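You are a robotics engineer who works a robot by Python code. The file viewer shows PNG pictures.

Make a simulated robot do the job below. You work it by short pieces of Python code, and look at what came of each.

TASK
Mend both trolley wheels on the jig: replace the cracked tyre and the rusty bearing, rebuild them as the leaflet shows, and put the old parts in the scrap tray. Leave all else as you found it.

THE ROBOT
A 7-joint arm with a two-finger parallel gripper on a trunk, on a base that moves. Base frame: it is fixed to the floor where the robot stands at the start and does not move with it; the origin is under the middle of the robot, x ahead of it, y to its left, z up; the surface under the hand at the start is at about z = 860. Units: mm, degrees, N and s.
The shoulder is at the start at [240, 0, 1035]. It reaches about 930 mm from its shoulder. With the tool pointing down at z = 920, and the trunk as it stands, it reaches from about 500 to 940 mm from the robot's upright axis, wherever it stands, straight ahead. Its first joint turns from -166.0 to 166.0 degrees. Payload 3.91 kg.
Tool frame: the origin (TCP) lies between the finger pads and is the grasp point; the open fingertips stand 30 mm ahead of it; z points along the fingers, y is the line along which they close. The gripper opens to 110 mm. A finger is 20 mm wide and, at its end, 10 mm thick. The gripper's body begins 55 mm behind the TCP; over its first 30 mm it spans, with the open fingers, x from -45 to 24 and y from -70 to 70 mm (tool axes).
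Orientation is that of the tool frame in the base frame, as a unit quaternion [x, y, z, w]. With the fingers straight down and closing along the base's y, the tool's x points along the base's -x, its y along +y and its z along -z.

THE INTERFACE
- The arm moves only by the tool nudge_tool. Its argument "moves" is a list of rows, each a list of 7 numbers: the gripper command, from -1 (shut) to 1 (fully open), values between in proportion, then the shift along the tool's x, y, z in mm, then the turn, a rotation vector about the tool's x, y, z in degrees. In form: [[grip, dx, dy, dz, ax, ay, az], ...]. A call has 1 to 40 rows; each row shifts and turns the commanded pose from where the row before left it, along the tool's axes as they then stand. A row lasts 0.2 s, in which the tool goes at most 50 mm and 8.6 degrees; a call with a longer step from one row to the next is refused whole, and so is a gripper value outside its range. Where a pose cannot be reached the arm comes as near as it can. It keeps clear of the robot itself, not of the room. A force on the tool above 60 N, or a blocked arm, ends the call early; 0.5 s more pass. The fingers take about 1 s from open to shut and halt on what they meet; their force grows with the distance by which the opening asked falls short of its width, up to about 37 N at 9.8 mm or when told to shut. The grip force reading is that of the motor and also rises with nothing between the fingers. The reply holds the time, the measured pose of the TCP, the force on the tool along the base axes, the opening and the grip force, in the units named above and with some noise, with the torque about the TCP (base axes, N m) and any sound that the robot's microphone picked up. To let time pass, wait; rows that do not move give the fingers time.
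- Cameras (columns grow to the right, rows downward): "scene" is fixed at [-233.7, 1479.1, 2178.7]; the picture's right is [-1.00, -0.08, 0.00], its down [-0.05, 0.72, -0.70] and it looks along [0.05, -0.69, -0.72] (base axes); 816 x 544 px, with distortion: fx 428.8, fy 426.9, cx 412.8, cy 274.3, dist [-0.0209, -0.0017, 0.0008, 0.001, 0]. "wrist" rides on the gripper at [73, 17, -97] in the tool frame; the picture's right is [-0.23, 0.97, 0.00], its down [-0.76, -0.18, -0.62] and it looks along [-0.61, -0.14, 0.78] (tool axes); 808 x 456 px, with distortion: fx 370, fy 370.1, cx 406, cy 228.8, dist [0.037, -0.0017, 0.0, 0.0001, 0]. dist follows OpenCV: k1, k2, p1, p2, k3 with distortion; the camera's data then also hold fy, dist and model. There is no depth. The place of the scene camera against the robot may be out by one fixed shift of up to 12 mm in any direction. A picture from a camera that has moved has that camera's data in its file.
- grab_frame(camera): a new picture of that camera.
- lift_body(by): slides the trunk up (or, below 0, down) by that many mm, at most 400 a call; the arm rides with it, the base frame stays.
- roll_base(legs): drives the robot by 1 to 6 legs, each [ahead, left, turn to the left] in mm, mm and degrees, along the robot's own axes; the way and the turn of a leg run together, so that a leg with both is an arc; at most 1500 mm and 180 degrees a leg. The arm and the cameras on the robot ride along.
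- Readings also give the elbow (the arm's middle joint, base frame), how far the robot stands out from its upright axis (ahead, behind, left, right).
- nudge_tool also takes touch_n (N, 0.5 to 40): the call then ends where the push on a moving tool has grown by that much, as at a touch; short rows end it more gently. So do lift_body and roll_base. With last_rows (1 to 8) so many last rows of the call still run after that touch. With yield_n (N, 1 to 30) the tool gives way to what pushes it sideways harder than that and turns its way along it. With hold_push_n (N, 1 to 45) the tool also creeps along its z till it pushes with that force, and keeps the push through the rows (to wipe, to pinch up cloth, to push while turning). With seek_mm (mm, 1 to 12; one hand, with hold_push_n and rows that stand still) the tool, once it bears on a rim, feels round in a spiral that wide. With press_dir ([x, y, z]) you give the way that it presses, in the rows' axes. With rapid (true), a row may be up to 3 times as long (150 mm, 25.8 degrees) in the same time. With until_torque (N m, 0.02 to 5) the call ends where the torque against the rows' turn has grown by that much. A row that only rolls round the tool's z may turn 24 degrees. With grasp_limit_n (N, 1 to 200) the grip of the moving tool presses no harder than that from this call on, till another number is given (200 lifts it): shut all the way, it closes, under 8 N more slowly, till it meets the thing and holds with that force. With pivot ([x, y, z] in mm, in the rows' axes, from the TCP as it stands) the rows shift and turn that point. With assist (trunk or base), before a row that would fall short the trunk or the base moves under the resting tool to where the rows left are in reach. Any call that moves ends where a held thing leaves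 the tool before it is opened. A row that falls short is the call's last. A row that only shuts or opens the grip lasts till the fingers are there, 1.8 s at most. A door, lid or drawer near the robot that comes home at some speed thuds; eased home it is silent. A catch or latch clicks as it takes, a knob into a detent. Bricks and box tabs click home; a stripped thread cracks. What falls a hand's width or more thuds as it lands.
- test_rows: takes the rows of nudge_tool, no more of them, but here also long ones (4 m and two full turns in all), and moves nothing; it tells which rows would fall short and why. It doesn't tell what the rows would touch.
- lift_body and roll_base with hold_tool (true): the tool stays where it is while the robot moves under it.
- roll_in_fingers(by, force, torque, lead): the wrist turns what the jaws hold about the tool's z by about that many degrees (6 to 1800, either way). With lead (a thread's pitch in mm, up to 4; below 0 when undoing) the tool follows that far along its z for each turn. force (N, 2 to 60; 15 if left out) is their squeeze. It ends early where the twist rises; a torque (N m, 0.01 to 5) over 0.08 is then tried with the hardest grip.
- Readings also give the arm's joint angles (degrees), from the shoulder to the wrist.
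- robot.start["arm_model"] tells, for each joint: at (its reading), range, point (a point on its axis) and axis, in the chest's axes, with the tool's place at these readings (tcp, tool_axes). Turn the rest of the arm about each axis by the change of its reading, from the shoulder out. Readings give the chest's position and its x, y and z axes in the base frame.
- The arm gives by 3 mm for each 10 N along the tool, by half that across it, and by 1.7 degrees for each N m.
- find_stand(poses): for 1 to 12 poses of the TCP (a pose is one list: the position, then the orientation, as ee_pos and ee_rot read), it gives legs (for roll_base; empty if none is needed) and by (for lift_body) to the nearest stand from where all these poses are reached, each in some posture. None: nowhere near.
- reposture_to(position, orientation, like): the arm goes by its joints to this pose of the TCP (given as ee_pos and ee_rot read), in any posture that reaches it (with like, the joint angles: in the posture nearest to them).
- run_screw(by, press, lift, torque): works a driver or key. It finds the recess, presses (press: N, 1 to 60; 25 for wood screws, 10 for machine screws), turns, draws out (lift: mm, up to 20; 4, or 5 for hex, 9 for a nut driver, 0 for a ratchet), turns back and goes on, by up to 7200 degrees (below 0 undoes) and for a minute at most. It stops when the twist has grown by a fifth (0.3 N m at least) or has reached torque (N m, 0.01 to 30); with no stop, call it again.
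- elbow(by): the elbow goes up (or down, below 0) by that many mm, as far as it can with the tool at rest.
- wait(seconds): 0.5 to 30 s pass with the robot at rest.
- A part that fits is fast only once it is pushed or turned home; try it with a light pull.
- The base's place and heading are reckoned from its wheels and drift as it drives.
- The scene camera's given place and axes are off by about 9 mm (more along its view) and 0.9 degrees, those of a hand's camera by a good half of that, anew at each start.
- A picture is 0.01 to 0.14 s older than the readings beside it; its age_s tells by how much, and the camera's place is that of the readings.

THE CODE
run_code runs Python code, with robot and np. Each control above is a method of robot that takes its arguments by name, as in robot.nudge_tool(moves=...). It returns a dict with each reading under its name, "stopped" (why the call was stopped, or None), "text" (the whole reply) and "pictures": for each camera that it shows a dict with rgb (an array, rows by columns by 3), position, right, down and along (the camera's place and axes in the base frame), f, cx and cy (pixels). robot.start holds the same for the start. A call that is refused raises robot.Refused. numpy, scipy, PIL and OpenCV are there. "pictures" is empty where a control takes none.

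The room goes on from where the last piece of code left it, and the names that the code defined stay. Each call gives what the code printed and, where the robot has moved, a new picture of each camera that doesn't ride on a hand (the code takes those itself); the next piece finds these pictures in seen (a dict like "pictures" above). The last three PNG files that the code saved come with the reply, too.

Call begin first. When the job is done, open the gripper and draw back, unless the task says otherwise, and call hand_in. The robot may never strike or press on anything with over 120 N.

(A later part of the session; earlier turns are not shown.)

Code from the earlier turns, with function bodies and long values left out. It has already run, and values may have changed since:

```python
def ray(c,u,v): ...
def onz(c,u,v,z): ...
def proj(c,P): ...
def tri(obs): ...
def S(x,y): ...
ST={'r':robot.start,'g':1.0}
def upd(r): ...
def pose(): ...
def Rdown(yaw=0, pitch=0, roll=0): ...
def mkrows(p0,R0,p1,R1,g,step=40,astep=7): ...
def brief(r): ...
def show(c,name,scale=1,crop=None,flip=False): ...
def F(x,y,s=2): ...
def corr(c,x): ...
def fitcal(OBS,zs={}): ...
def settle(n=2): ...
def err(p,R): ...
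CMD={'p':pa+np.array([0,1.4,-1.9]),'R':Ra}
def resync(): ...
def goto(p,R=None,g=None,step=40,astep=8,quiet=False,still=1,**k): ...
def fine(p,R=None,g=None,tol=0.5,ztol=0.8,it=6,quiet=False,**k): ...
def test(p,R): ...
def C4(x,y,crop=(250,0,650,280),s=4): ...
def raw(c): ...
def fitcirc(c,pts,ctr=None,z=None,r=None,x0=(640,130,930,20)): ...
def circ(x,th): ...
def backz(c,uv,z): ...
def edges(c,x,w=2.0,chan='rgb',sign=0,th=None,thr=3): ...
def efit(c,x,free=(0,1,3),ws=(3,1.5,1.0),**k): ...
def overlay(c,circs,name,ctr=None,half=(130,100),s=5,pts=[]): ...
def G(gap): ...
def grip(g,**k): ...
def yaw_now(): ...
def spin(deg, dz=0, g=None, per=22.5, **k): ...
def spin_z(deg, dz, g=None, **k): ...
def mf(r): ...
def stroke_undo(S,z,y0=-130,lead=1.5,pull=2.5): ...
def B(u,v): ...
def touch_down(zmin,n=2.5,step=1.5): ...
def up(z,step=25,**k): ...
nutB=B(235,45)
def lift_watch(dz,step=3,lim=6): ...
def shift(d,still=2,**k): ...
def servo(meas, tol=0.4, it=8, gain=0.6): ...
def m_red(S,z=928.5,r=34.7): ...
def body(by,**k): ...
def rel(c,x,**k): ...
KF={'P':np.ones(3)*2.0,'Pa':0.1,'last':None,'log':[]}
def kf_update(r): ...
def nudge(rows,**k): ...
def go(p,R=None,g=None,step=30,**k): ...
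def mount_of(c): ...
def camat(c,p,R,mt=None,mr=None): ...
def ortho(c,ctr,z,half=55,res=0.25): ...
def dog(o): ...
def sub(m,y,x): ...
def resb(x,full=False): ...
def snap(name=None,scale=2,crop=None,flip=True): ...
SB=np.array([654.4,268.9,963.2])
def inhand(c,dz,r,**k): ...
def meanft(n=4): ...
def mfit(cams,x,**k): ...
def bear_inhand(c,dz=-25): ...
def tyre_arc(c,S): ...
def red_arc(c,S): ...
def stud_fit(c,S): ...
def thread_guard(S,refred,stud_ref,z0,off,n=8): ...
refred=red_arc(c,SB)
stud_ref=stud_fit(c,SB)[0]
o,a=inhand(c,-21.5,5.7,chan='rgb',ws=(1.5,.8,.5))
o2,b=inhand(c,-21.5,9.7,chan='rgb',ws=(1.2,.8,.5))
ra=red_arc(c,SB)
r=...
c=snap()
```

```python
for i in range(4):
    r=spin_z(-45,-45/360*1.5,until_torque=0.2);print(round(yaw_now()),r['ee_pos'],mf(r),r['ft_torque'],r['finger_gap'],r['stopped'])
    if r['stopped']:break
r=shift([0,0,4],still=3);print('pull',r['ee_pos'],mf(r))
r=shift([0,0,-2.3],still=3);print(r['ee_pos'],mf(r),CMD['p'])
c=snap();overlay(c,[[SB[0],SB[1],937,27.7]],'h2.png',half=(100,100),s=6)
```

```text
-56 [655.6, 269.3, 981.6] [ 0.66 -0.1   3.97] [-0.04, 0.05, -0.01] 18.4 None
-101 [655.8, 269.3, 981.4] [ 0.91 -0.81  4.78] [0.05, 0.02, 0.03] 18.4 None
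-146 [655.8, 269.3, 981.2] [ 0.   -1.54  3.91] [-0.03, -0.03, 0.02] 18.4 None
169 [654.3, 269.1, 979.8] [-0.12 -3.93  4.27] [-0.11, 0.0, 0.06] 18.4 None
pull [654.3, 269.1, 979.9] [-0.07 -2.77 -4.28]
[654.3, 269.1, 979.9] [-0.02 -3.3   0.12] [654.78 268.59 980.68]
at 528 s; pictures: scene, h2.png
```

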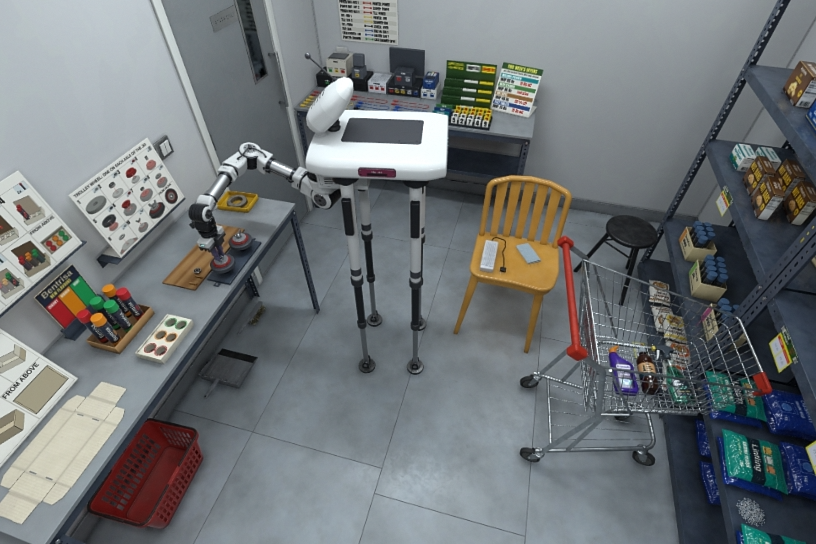

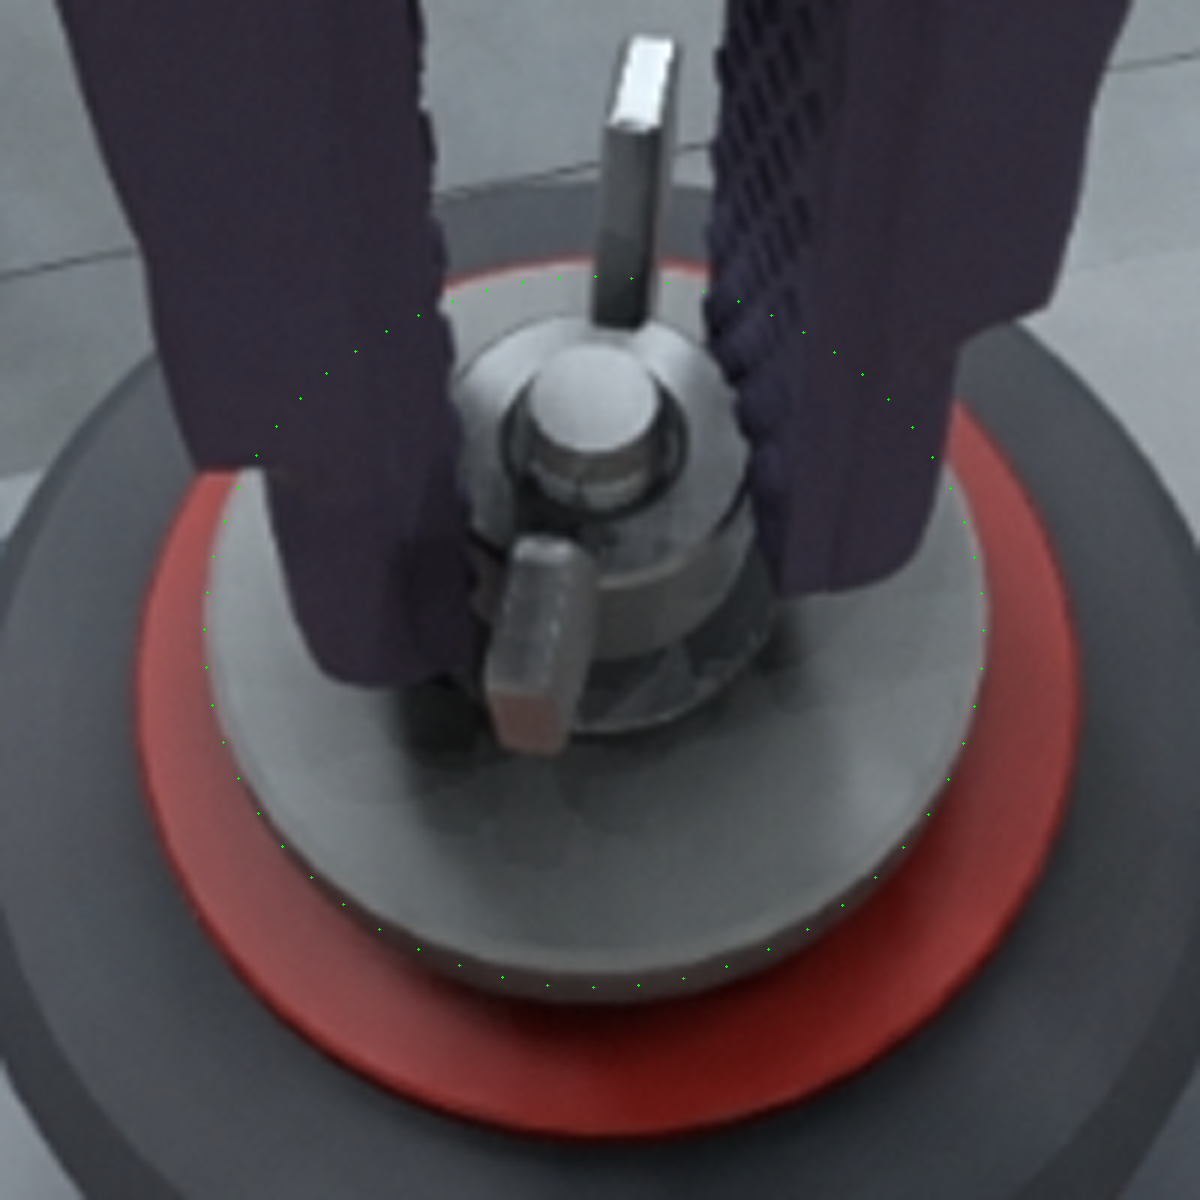

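```python
def stroke_tight(S,z,back=180,fwd=180,per=15,tq=0.12):
    grip(G(56))
    spin(back);go([S[0],S[1],z])
    r=grip(-1);g0=r['finger_gap']
    n=int(np.ceil(fwd/per))
    r=nudge([[-1,0,0,fwd/360*1.5/n,0,0,fwd/n]]*n+[[-1,0,0,0,0,0,0]]*2,until_torque=tq)
    print('z',round(z,1),'gap',g0,r['finger_gap'],'yaw',round(yaw_now()),mf(r),r['ft_torque'],r['stopped'])
    return r
z=980.2;tot=180
SBk=np.array([654.6,268.6])
r=stroke_tight(SBk,z,135,135);z-=0.56;tot+=135
for i in range(10):
    if r['stopped'] or abs(r['finger_gap']-18.4)>1:break
    r=stroke_tight(SBk,z);z-=0.75;tot+=180
print(tot);print(r['text'])
c=snap();overlay(c,[[SB[0],SB[1],937,27.7]],'h2.png',half=(100,100),s=6)
```

```text
z 980.2 gap 18.4 18.4 yaw 169 [ 2.45 -0.99  2.33] [-0.04, 0.0, 0.03] None
z 979.6 gap 18.3 18.3 yaw 169 [ 2.49 -2.19  0.71] [0.02, -0.03, 0.05] None
z 978.9 gap 18.7 18.7 yaw 169 [2.77 0.36 0.84] [-0.03, 0.05, 0.03] None
z 978.1 gap 18.4 18.4 yaw 169 [3.57 0.21 3.51] [0.0, -0.03, 0.03] None
z 977.4 gap 18.2 18.2 yaw 169 [ 3.14 -1.42  1.31] [-0.03, -0.01, 0.08] None
z 976.6 gap 18.6 18.6 yaw 169 [0.15 0.77 0.13] [-0.03, 0.01, 0.0] None
z 975.9 gap 18.4 18.4 yaw 169 [3.09 1.51 2.41] [-0.03, 0.04, 0.04] None
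z 975.1 gap 18.4 18.4 yaw -43 [ 0.2 -0.4  0. ] [0.01, -0.01, -0.2] stopped in row 4: the torque grew by the amount asked; the commanded pose is now the measured one
1575
t: 597.7
ee_pos: [654.5, 268.8, 972.8]
ee_rot: [0.369, 0.93, -0.001, 0.002]
contact_force: [0.2, -0.4, 0.0]
ft_torque: [0.01, -0.01, -0.2]
finger_gap: 18.4
grip_force: 36.7
joint angles: [19.4, 98.3, -85.5, 103.8, -81.0, 92.4, -51.9]
elbow: [587.6, -83.6, 1156.2]
joints allow a turn about the tool's z of: [230.0, -120.0]
trunk travel left (down, up): [-618.0, 64.0]
robot x, y, heading: [-0.9, -1.4, 0.1]
stands out: [710.0, 340.0, 358.0, 340.0]
chest position: [140.7, 0.5, 1103.8]
chest axes: [[1.0, 0.0, 0.0], [0.0, 1.0, 0.0], [0.0, 0.0, 1.0]]
stopped in row 4: the torque grew by the amount asked; the commanded pose is now the measured one
at 598 s; pictures: scene, h2.png
```

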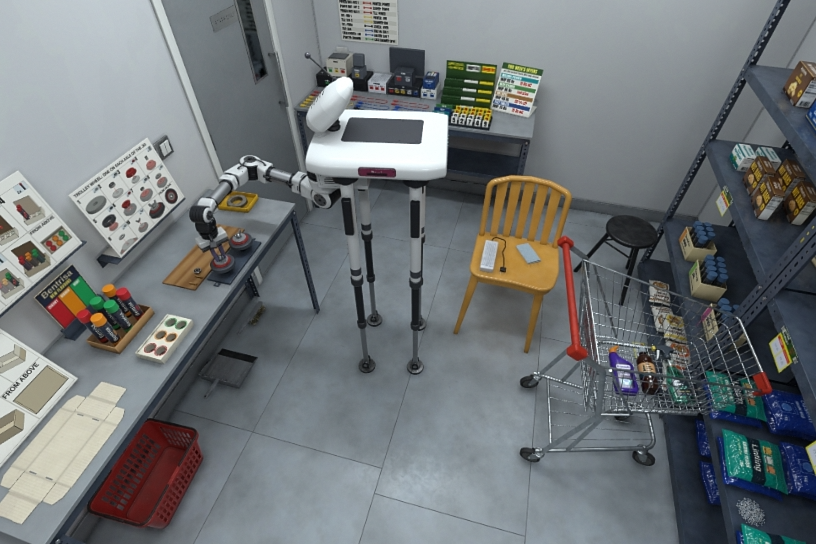

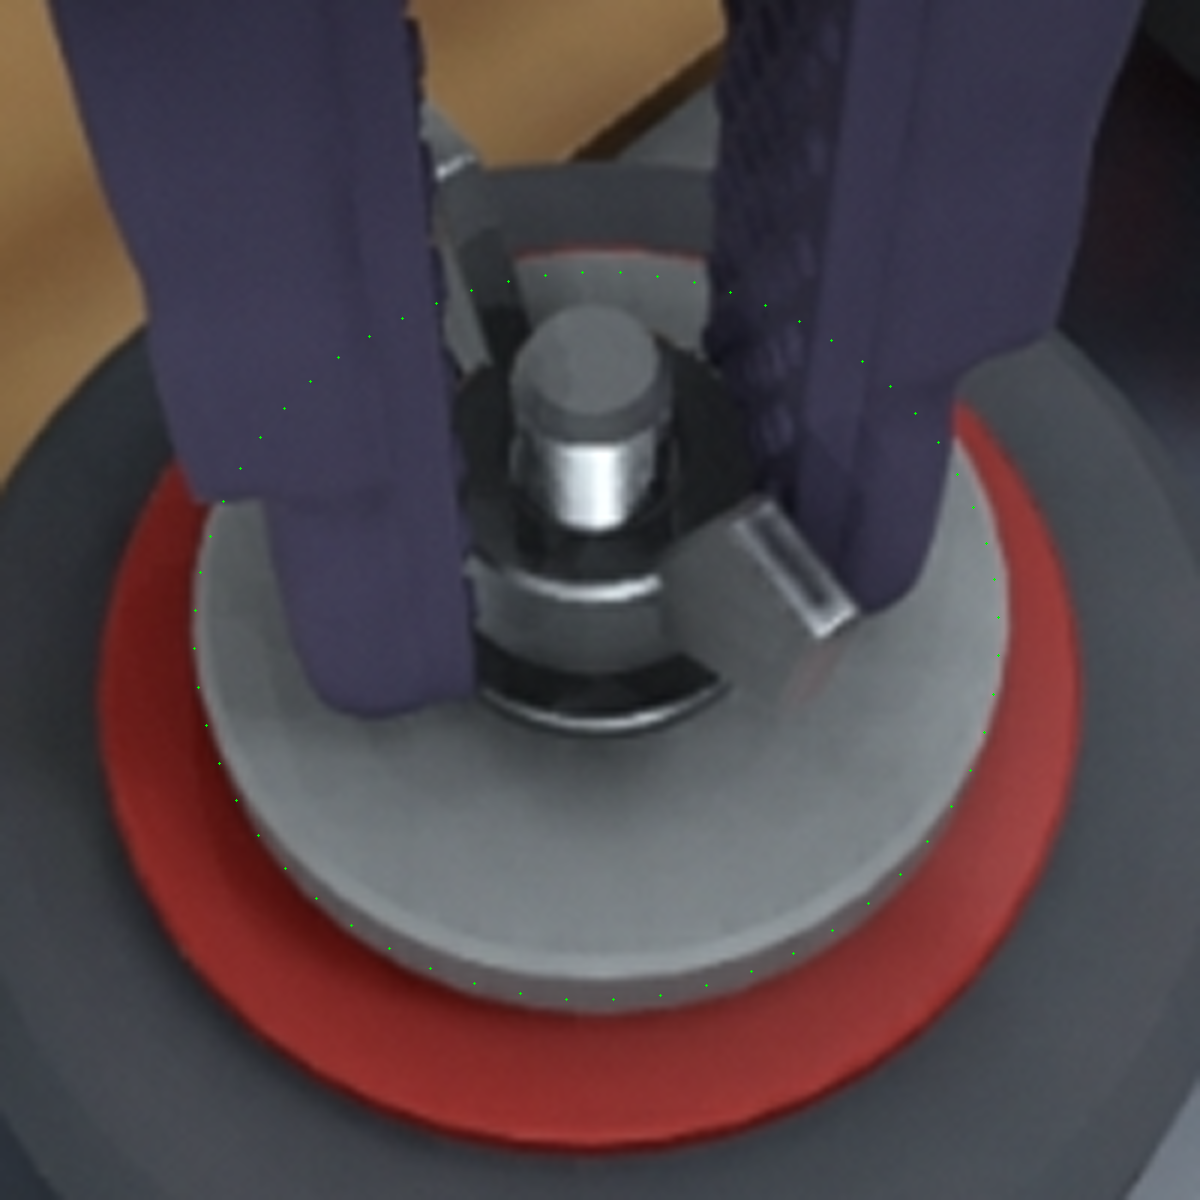

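```python
def resync(var=0.8):
    CMD['p'],CMD['R']=pose();KF['P']=np.ones(3)*var;KF['Pa']=0.04
def tighten(tq=0.36,n=25,d=3):
    for i in range(n):
        r=nudge([[-1,0,0,0,0,0,d],[-1,0,0,0,0,0,0]])
        T=np.mean([r['ft_torque'][2]]+[nudge([[-1,0,0,0,0,0,0]])['ft_torque'][2] for k in range(2)])
        extra=[l for l in r['text'].split('\n') if 'sound' in l or 'heard' in l]
        print(round(yaw_now(),1),'Tz',round(T,2),'gap',r['finger_gap'],mf(r),extra)
        if T>tq or r['finger_gap']>19.6:break
resync();tighten()
c=snap();overlay(c,[[SB[0],SB[1],937,27.7]],'h2.png',half=(100,100),s=6)
```

```text
-45.3 Tz 0.21 gap 18.4 [0.4 0.5 0. ] []
-48.3 Tz 0.24 gap 18.4 [ 2.5  2.5 -0.4] []
-51.2 Tz 0.28 gap 18.4 [ 0.4  2.6 -0.3] []
-54.3 Tz 0.3 gap 18.4 [ 2.6  2.6 -0.1] []
-57.2 Tz 0.24 gap 18.4 [0.6 2.7 0.7] []
-60.0 Tz 0.34 gap 18.8 [ 0.9  3.3 -1.2] []
-63.2 Tz 0.4 gap 18.6 [ 1.2  4.  -0.5] []
at 606 s; pictures: scene, h2.png
```

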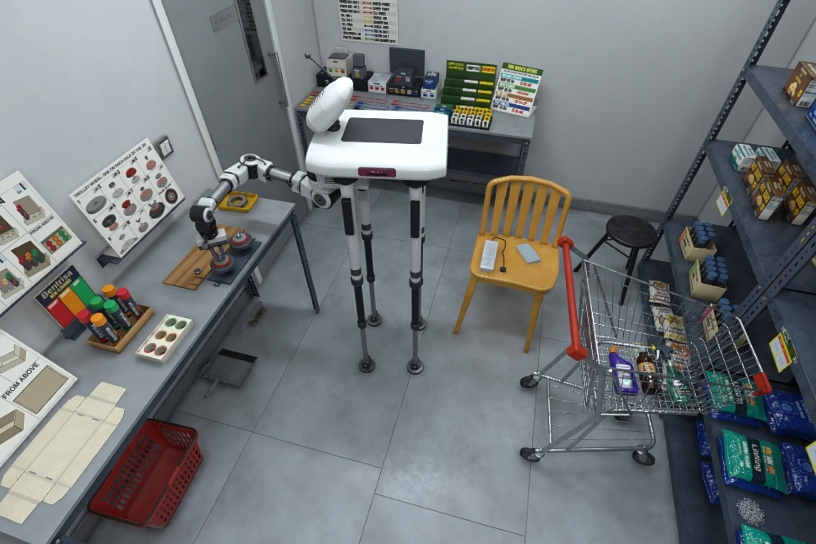

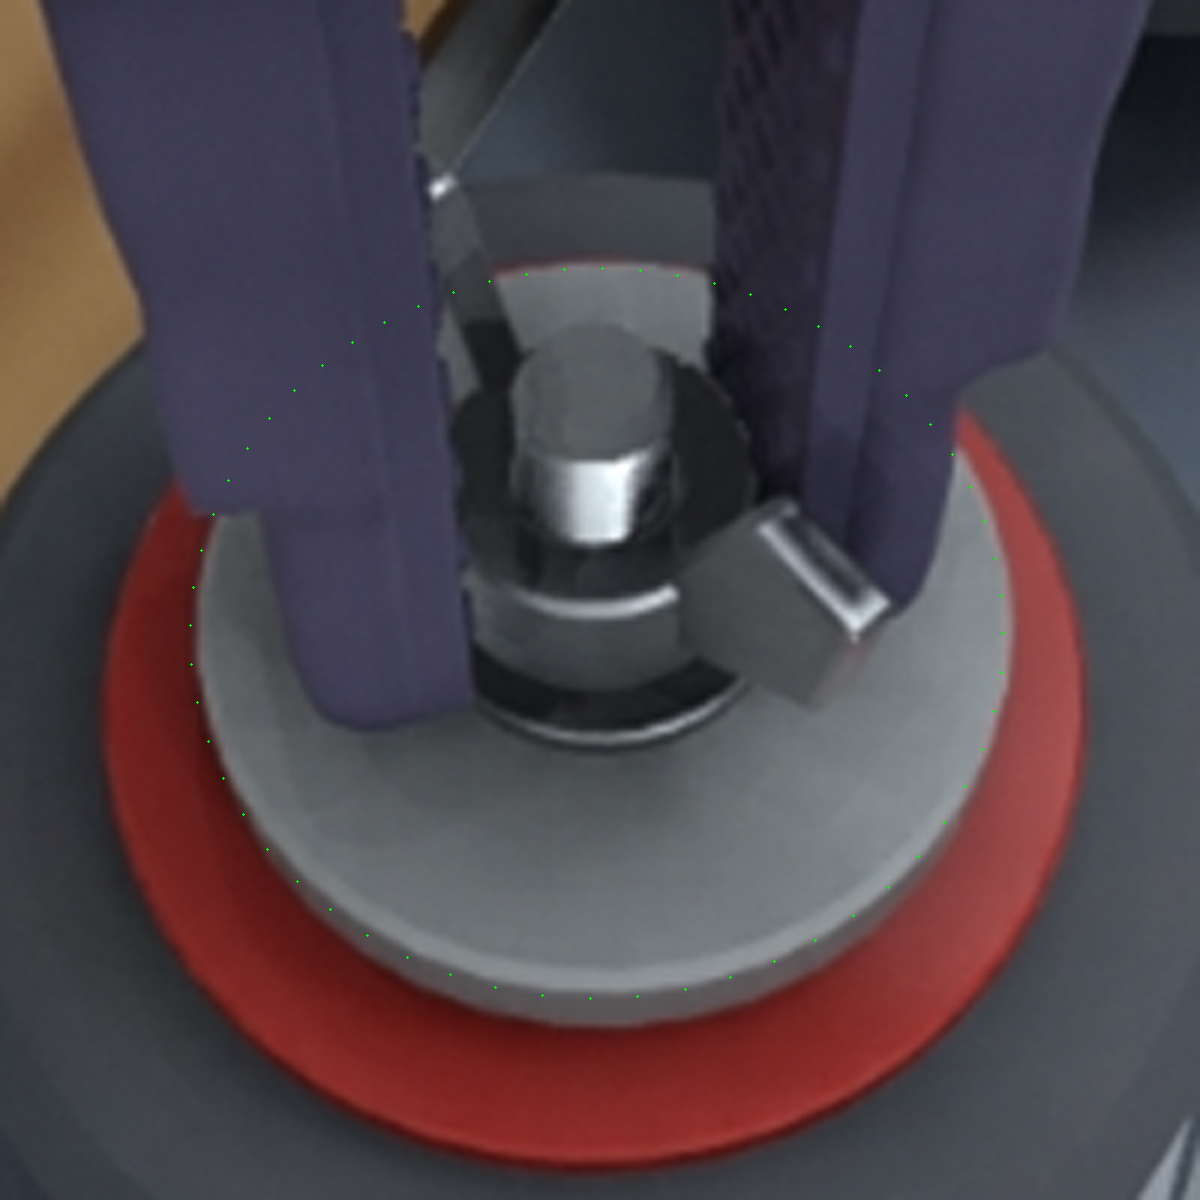

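```python
tighten(0.43,n=3,d=2.5)
grip(G(56));go([SB[0],SB[1],1012],step=10)
go([SB[0],SB[1],1020],Rdown(-11))
for d in [(3,0,0),(0,3,0),(-3,0,0),(0,-3,0)]: go(np.array([SB[0],SB[1],1020])+d)
c=snap();overlay(c,[[SB[0],SB[1],937,27.7]],'h1.png',half=(130,110))
SA=np.array([628.0,128.6,963.2])
go([SA[0],SA[1],1015],g=G(56))
c=snap();a=efit(c,[SA[0],SA[1],928.5,34.7],chan='red',sign=-1);print(a[:3])
s_=stud_fit(c,SA);print(s_[:3])
overlay(c,[a[0],s_[0]],'h2.png',half=(130,110))
```

```text
-65.5 Tz 0.4 gap 19.1 [3.5 3.2 0.4] []
-68.1 Tz 0.36 gap 19.2 [2.8 1.6 0.3] []
-70.9 Tz 0.29 gap 19.6 [2.5 1.2 0.9] []
(array([626.46, 126.5 , 928.5 ,  34.67]), 88, 0.09193551848274595)
(array([627.31, 127.9 , 961.8 ,   5.28]), 88, 0.11036348911716409)
at 618 s; pictures: scene, h1.png, h2.png
```

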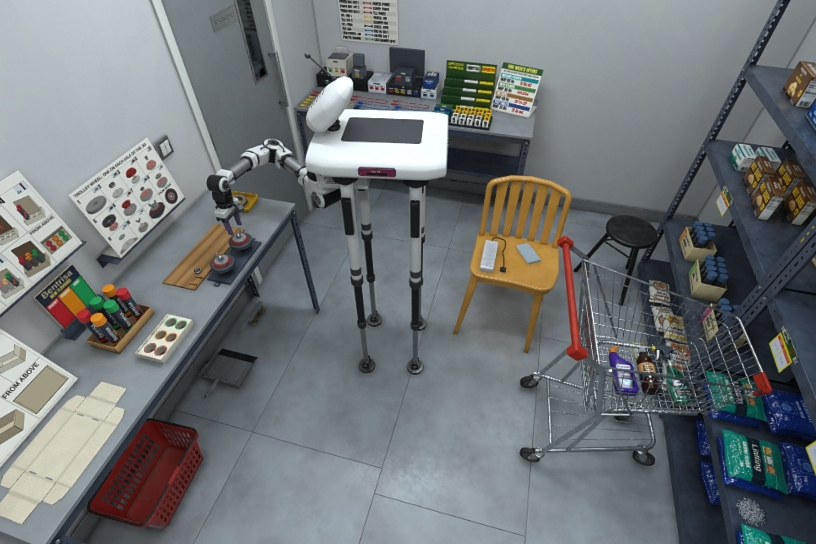

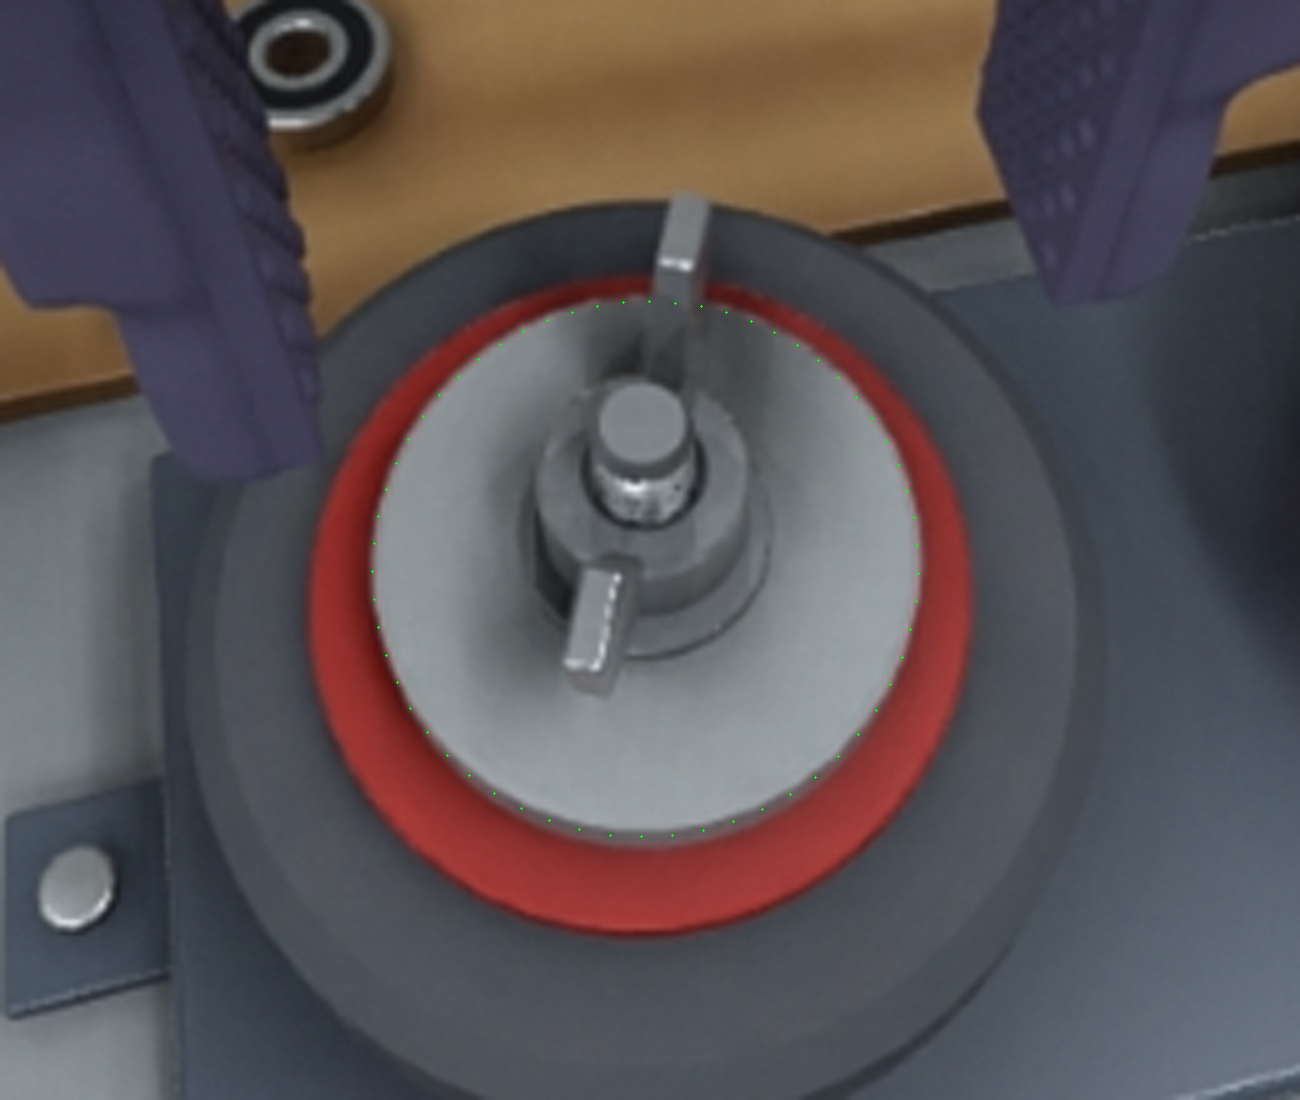

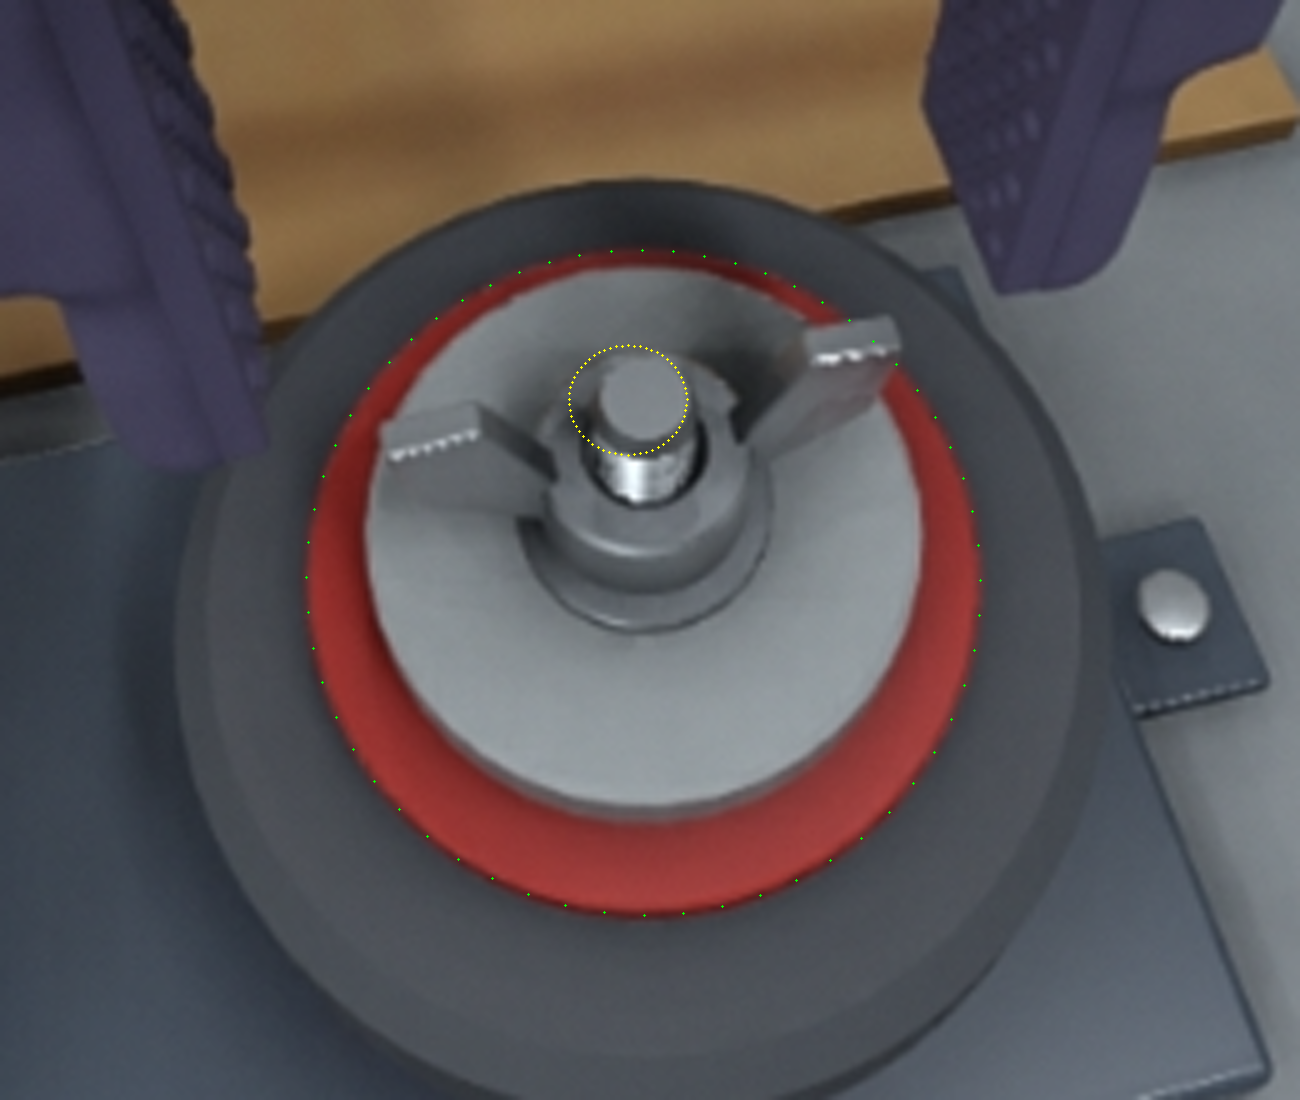

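```python
print(efit(c,[626.5,126.6,937.3,27.7],chan='rgb')[:3],efit(c,[626.5,126.6,939.5,12.8],chan='rgb',ws=(1,.6,.5))[:3])
go([626.5,126.8,1000],Rdown(-78.7))
c=snap();a=efit(c,[626.5,126.8,928.5,34.7],chan='red',sign=-1);print(a[:3]);b=efit(c,[626.5,126.6,937.3,27.7],chan='rgb');print(b[:3])
overlay(c,[a[0],b[0]],'h1.png',half=(130,110))
SAk=(b[0][:2]+[626.5,126.6])/2
go([*SAk,974],step=6)
r=grip(-1);brief(r);print(mf(r))
c=snap();overlay(c,[b[0]],'h2.png',half=(100,100),s=6)
```

```text
(array([626.44, 126.55, 937.3 ,  27.59]), 90, 0.09541413378509134) (array([626.03, 126.62, 939.5 ,  12.77]), 80, 0.08937829118830898)
(array([628.49, 127.21, 928.5 ,  34.93]), 89, 0.09521648392935589)
(array([628.54, 127.25, 937.3 ,  27.75]), 90, 0.09272722883734197)
t 623.6 pos [627.6, 127.9, 974.4] F [2.8, 1.3, 1.1] T [0.07, -0.01, -0.01] gap 18.5 gf 36.9 stop None
[2.25 0.68 0.16]
at 624 s; pictures: scene, h1.png, h2.png
```

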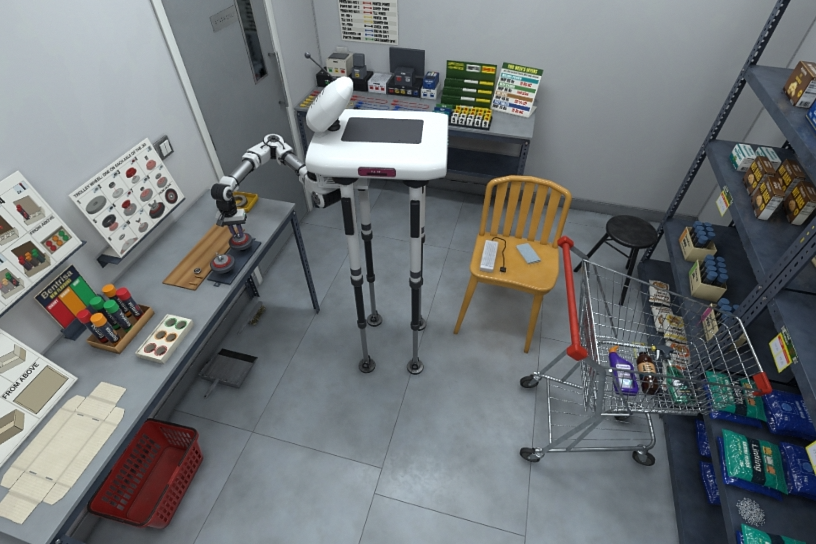

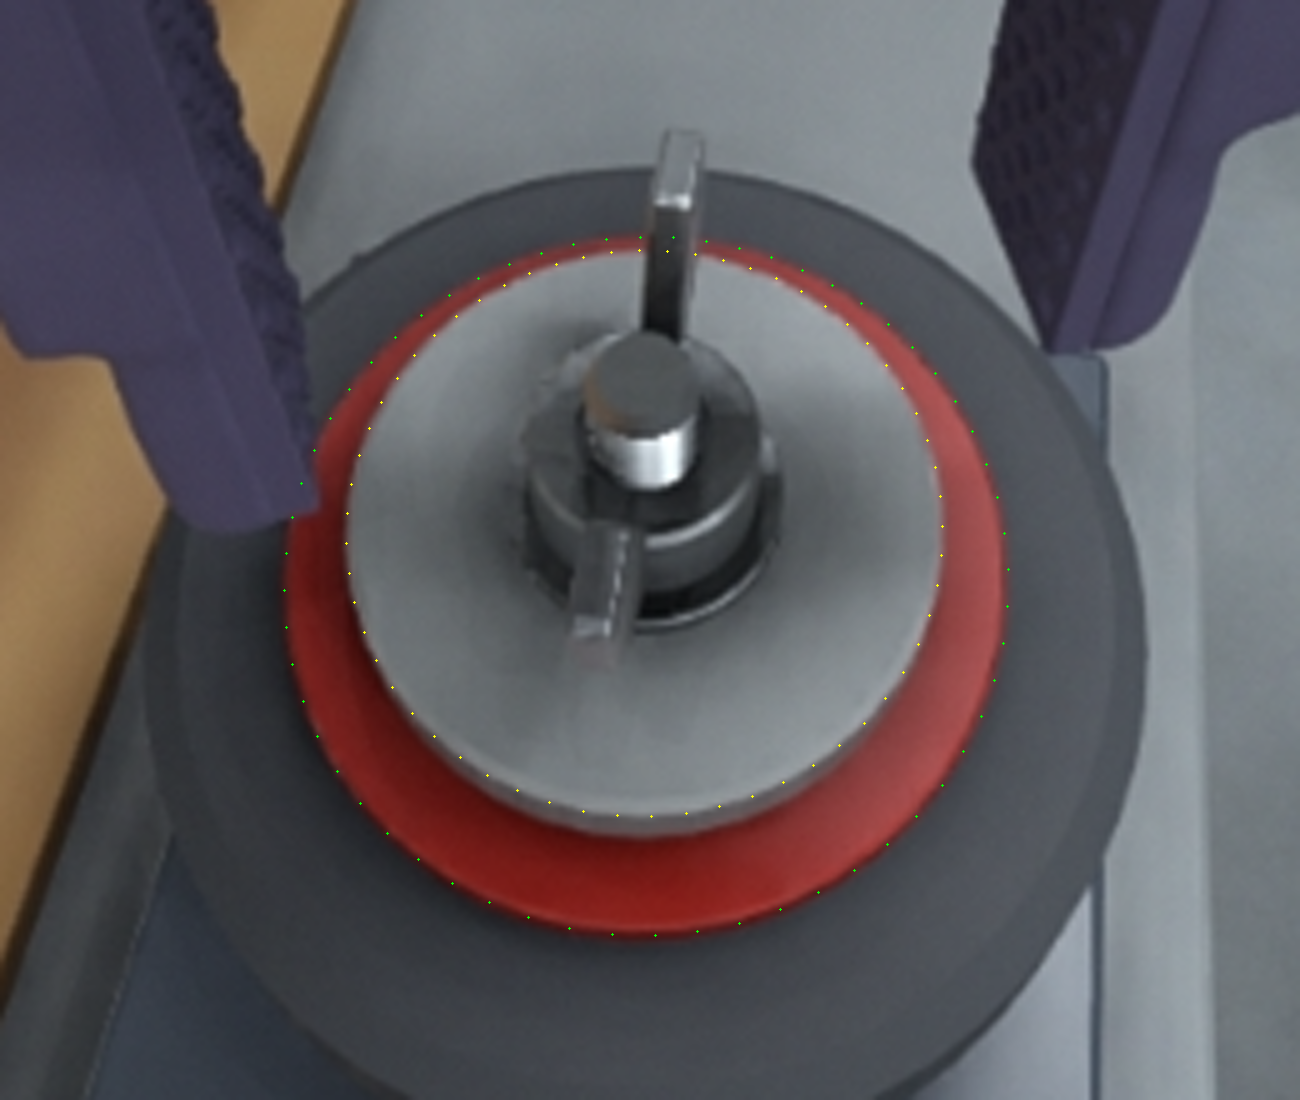

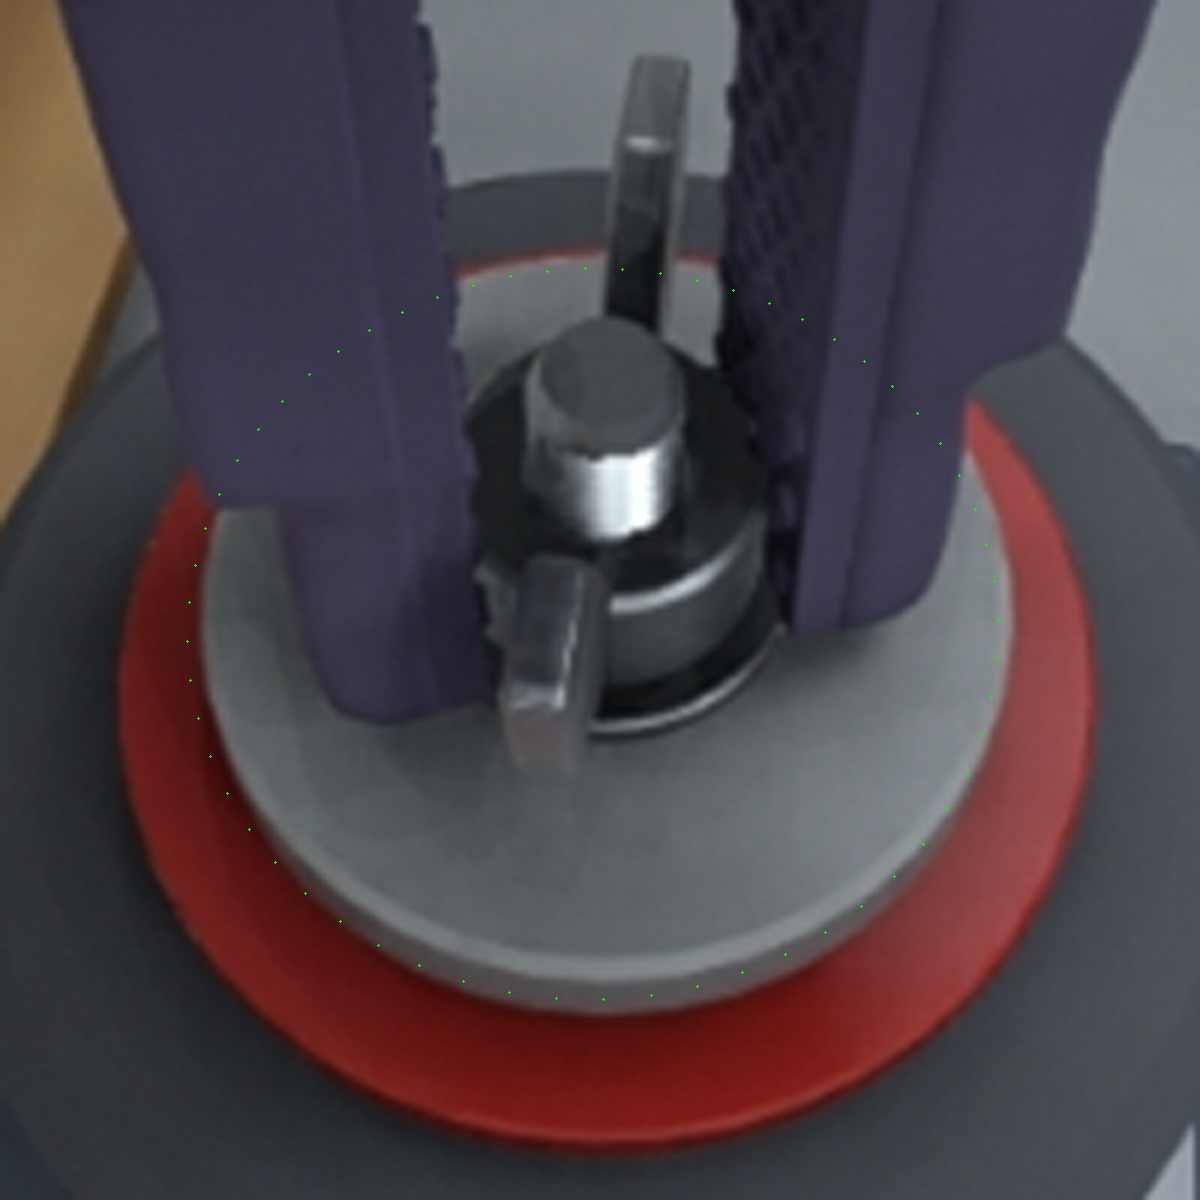

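```python
for d in [1,1,1,1,2,2,4,8,10,10]:
    r=nudge([[-1,0,0,0,0,0,-d],[-1,0,0,0,0,0,0]])
    T=np.mean([r['ft_torque'][2]]+[nudge([[-1,0,0,0,0,0,0]])['ft_torque'][2] for k in range(2)])
    print(round(yaw_now(),1),round(T,2),r['finger_gap'])
r=spin_z(78.7,0.4);print(yaw_now(),mf(r),r['ft_torque'],r['finger_gap'])
SAk=np.array([627.8,127.0]);zA=973.5;nA=0
for i in range(6):
    f=stroke_undo(SAk,zA,y0=-140);zA+=0.75;nA+=1
    if f:break
c=snap();overlay(c,[b[0]],'h2.png',half=(100,100),s=6)
```

```text
-77.9 -0.19 18.5
-77.2 -0.24 18.5
-76.4 -0.3 18.5
-75.1 -0.28 18.5
-73.2 -0.26 18.5
-71.2 -0.3 18.5
-67.0 -0.25 18.5
-58.8 -0.15 18.5
-48.9 -0.02 18.5
-38.9 -0.01 18.5
39.98564077068961 [2.95 0.29 0.25] [-0.03, 0.03, -0.03] 18.5
z 973.5 gap 18.5 18.5 F0 [ 0.24 -0.22 -0.31] F1 [-0.31  0.32  0.43] Tz -0.03 p [628.4, 127.7, 974.2] pull -5.35 974.3 None
z 974.25 gap 18.3 18.3 F0 [-0.26  0.96 -0.32] F1 [2.75 0.52 0.47] Tz -0.05 p [627.6, 127.8, 974.4] pull -6.58 974.5 None
z 975.0 gap 18.3 18.3 F0 [ 0.63 -0.37  0.34] F1 [2.61 0.74 0.23] Tz -0.02 p [628.2, 128.0, 975.1] pull -4.78 975.1 None
z 975.75 gap 18.4 18.4 F0 [ 0.96 -1.15  0.13] F1 [-0.51 -0.32 -2.07] Tz -0.04 p [628.1, 128.1, 976.8] pull -8.84 976.8 None
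z 976.5 gap 18.3 18.3 F0 [ 1.3  -1.15  0.24] F1 [-0.25  0.22  0.02] Tz -0.01 p [628.3, 127.4, 977.5] pull -7.8 977.5 None
z 977.25 gap 18.4 18.4 F0 [ 1.18 -0.96  0.04] F1 [3.25 0.35 0.35] Tz -0.06 p [628.5, 128.6, 978.2] pull -7.87 978.2 None
at 692 s; pictures: scene, h2.png
```

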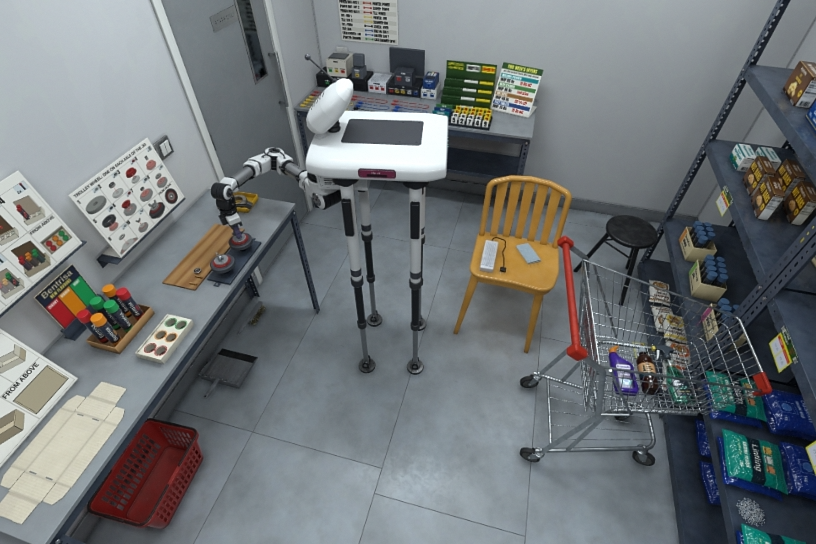

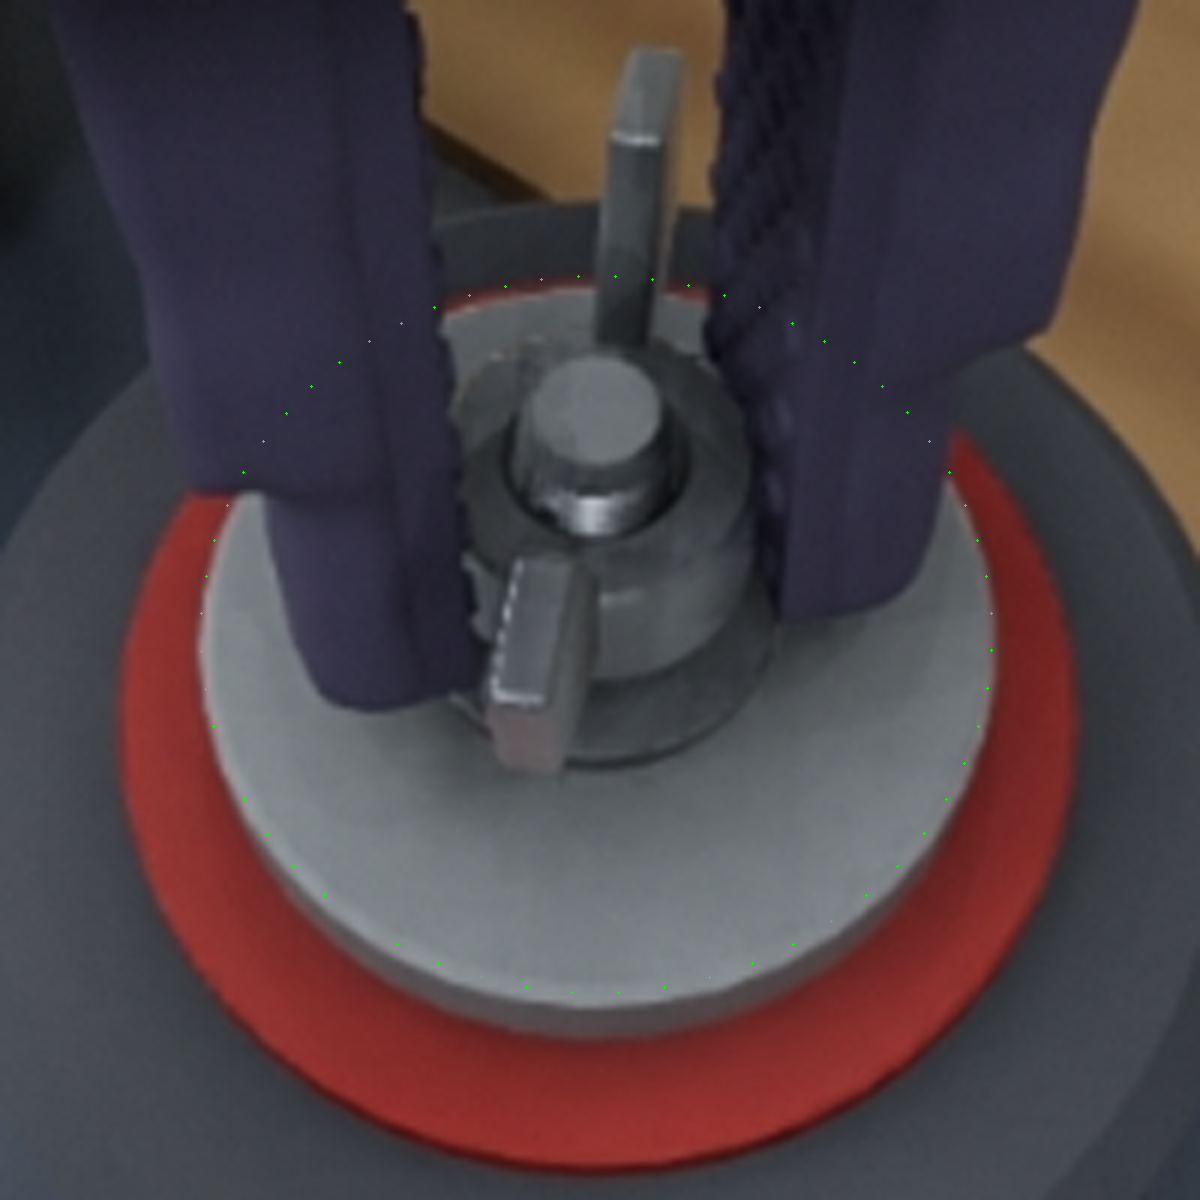

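```python
zA=978.7
for i in range(3):
    f=stroke_undo(SAk,zA,y0=-140);zA+=0.75;nA+=1
    if f:break
print(nA,f)
ok=f and lift_watch(24,4)
c=snap();overlay(c,[b[0]],'h2.png',half=(100,100),s=6)
nutA=B(225,45)
if ok and abs(ST['r']['finger_gap']-18.4)<1:
    go([*CMD['p'][:2],1020]);go([*nutA,1020],Rdown(-11));go([*nutA,910],step=25)
    r=touch_down(894)
    grip(G(45));go([*CMD['p'][:2],960],step=15)
    snap('h1.png')
```

```text
z 978.7 gap 18.5 18.5 F0 [ 1.15 -1.98 -0.13] F1 [ 2.74  0.18 -0.12] Tz -0.06 p [627.7, 128.4, 979.3] pull -7.14 979.3 None
z 979.45 gap 18.7 18.7 F0 [-0.55  0.1   0.05] F1 [ 2.42  0.9  -0.45] Tz 0.01 p [628.6, 126.8, 980.4] pull -1.33 982.4 None
8 True
[ 3.29  1.46 -1.55] [627.7, 127.0, 986.9] 18.7 
[ 1.14 -0.44 -1.14] [629.2, 127.7, 991.3] 18.7 
[-0.12  0.48 -0.77] [627.4, 127.1, 994.7] 18.7 
[ 0.03  0.26 -0.11] [628.2, 128.2, 998.7] 18.7 
[-0.4   0.49 -0.18] [627.6, 127.2, 1001.7] 18.7 
[ 0.14  0.07 -0.27] [628.6, 126.8, 1006.5] 18.7 
touch [759.1, 205.8, 899.4] [-0.12  0.63  0.31] 18.7
at 726 s; pictures: scene, h2.png, h1.png
```

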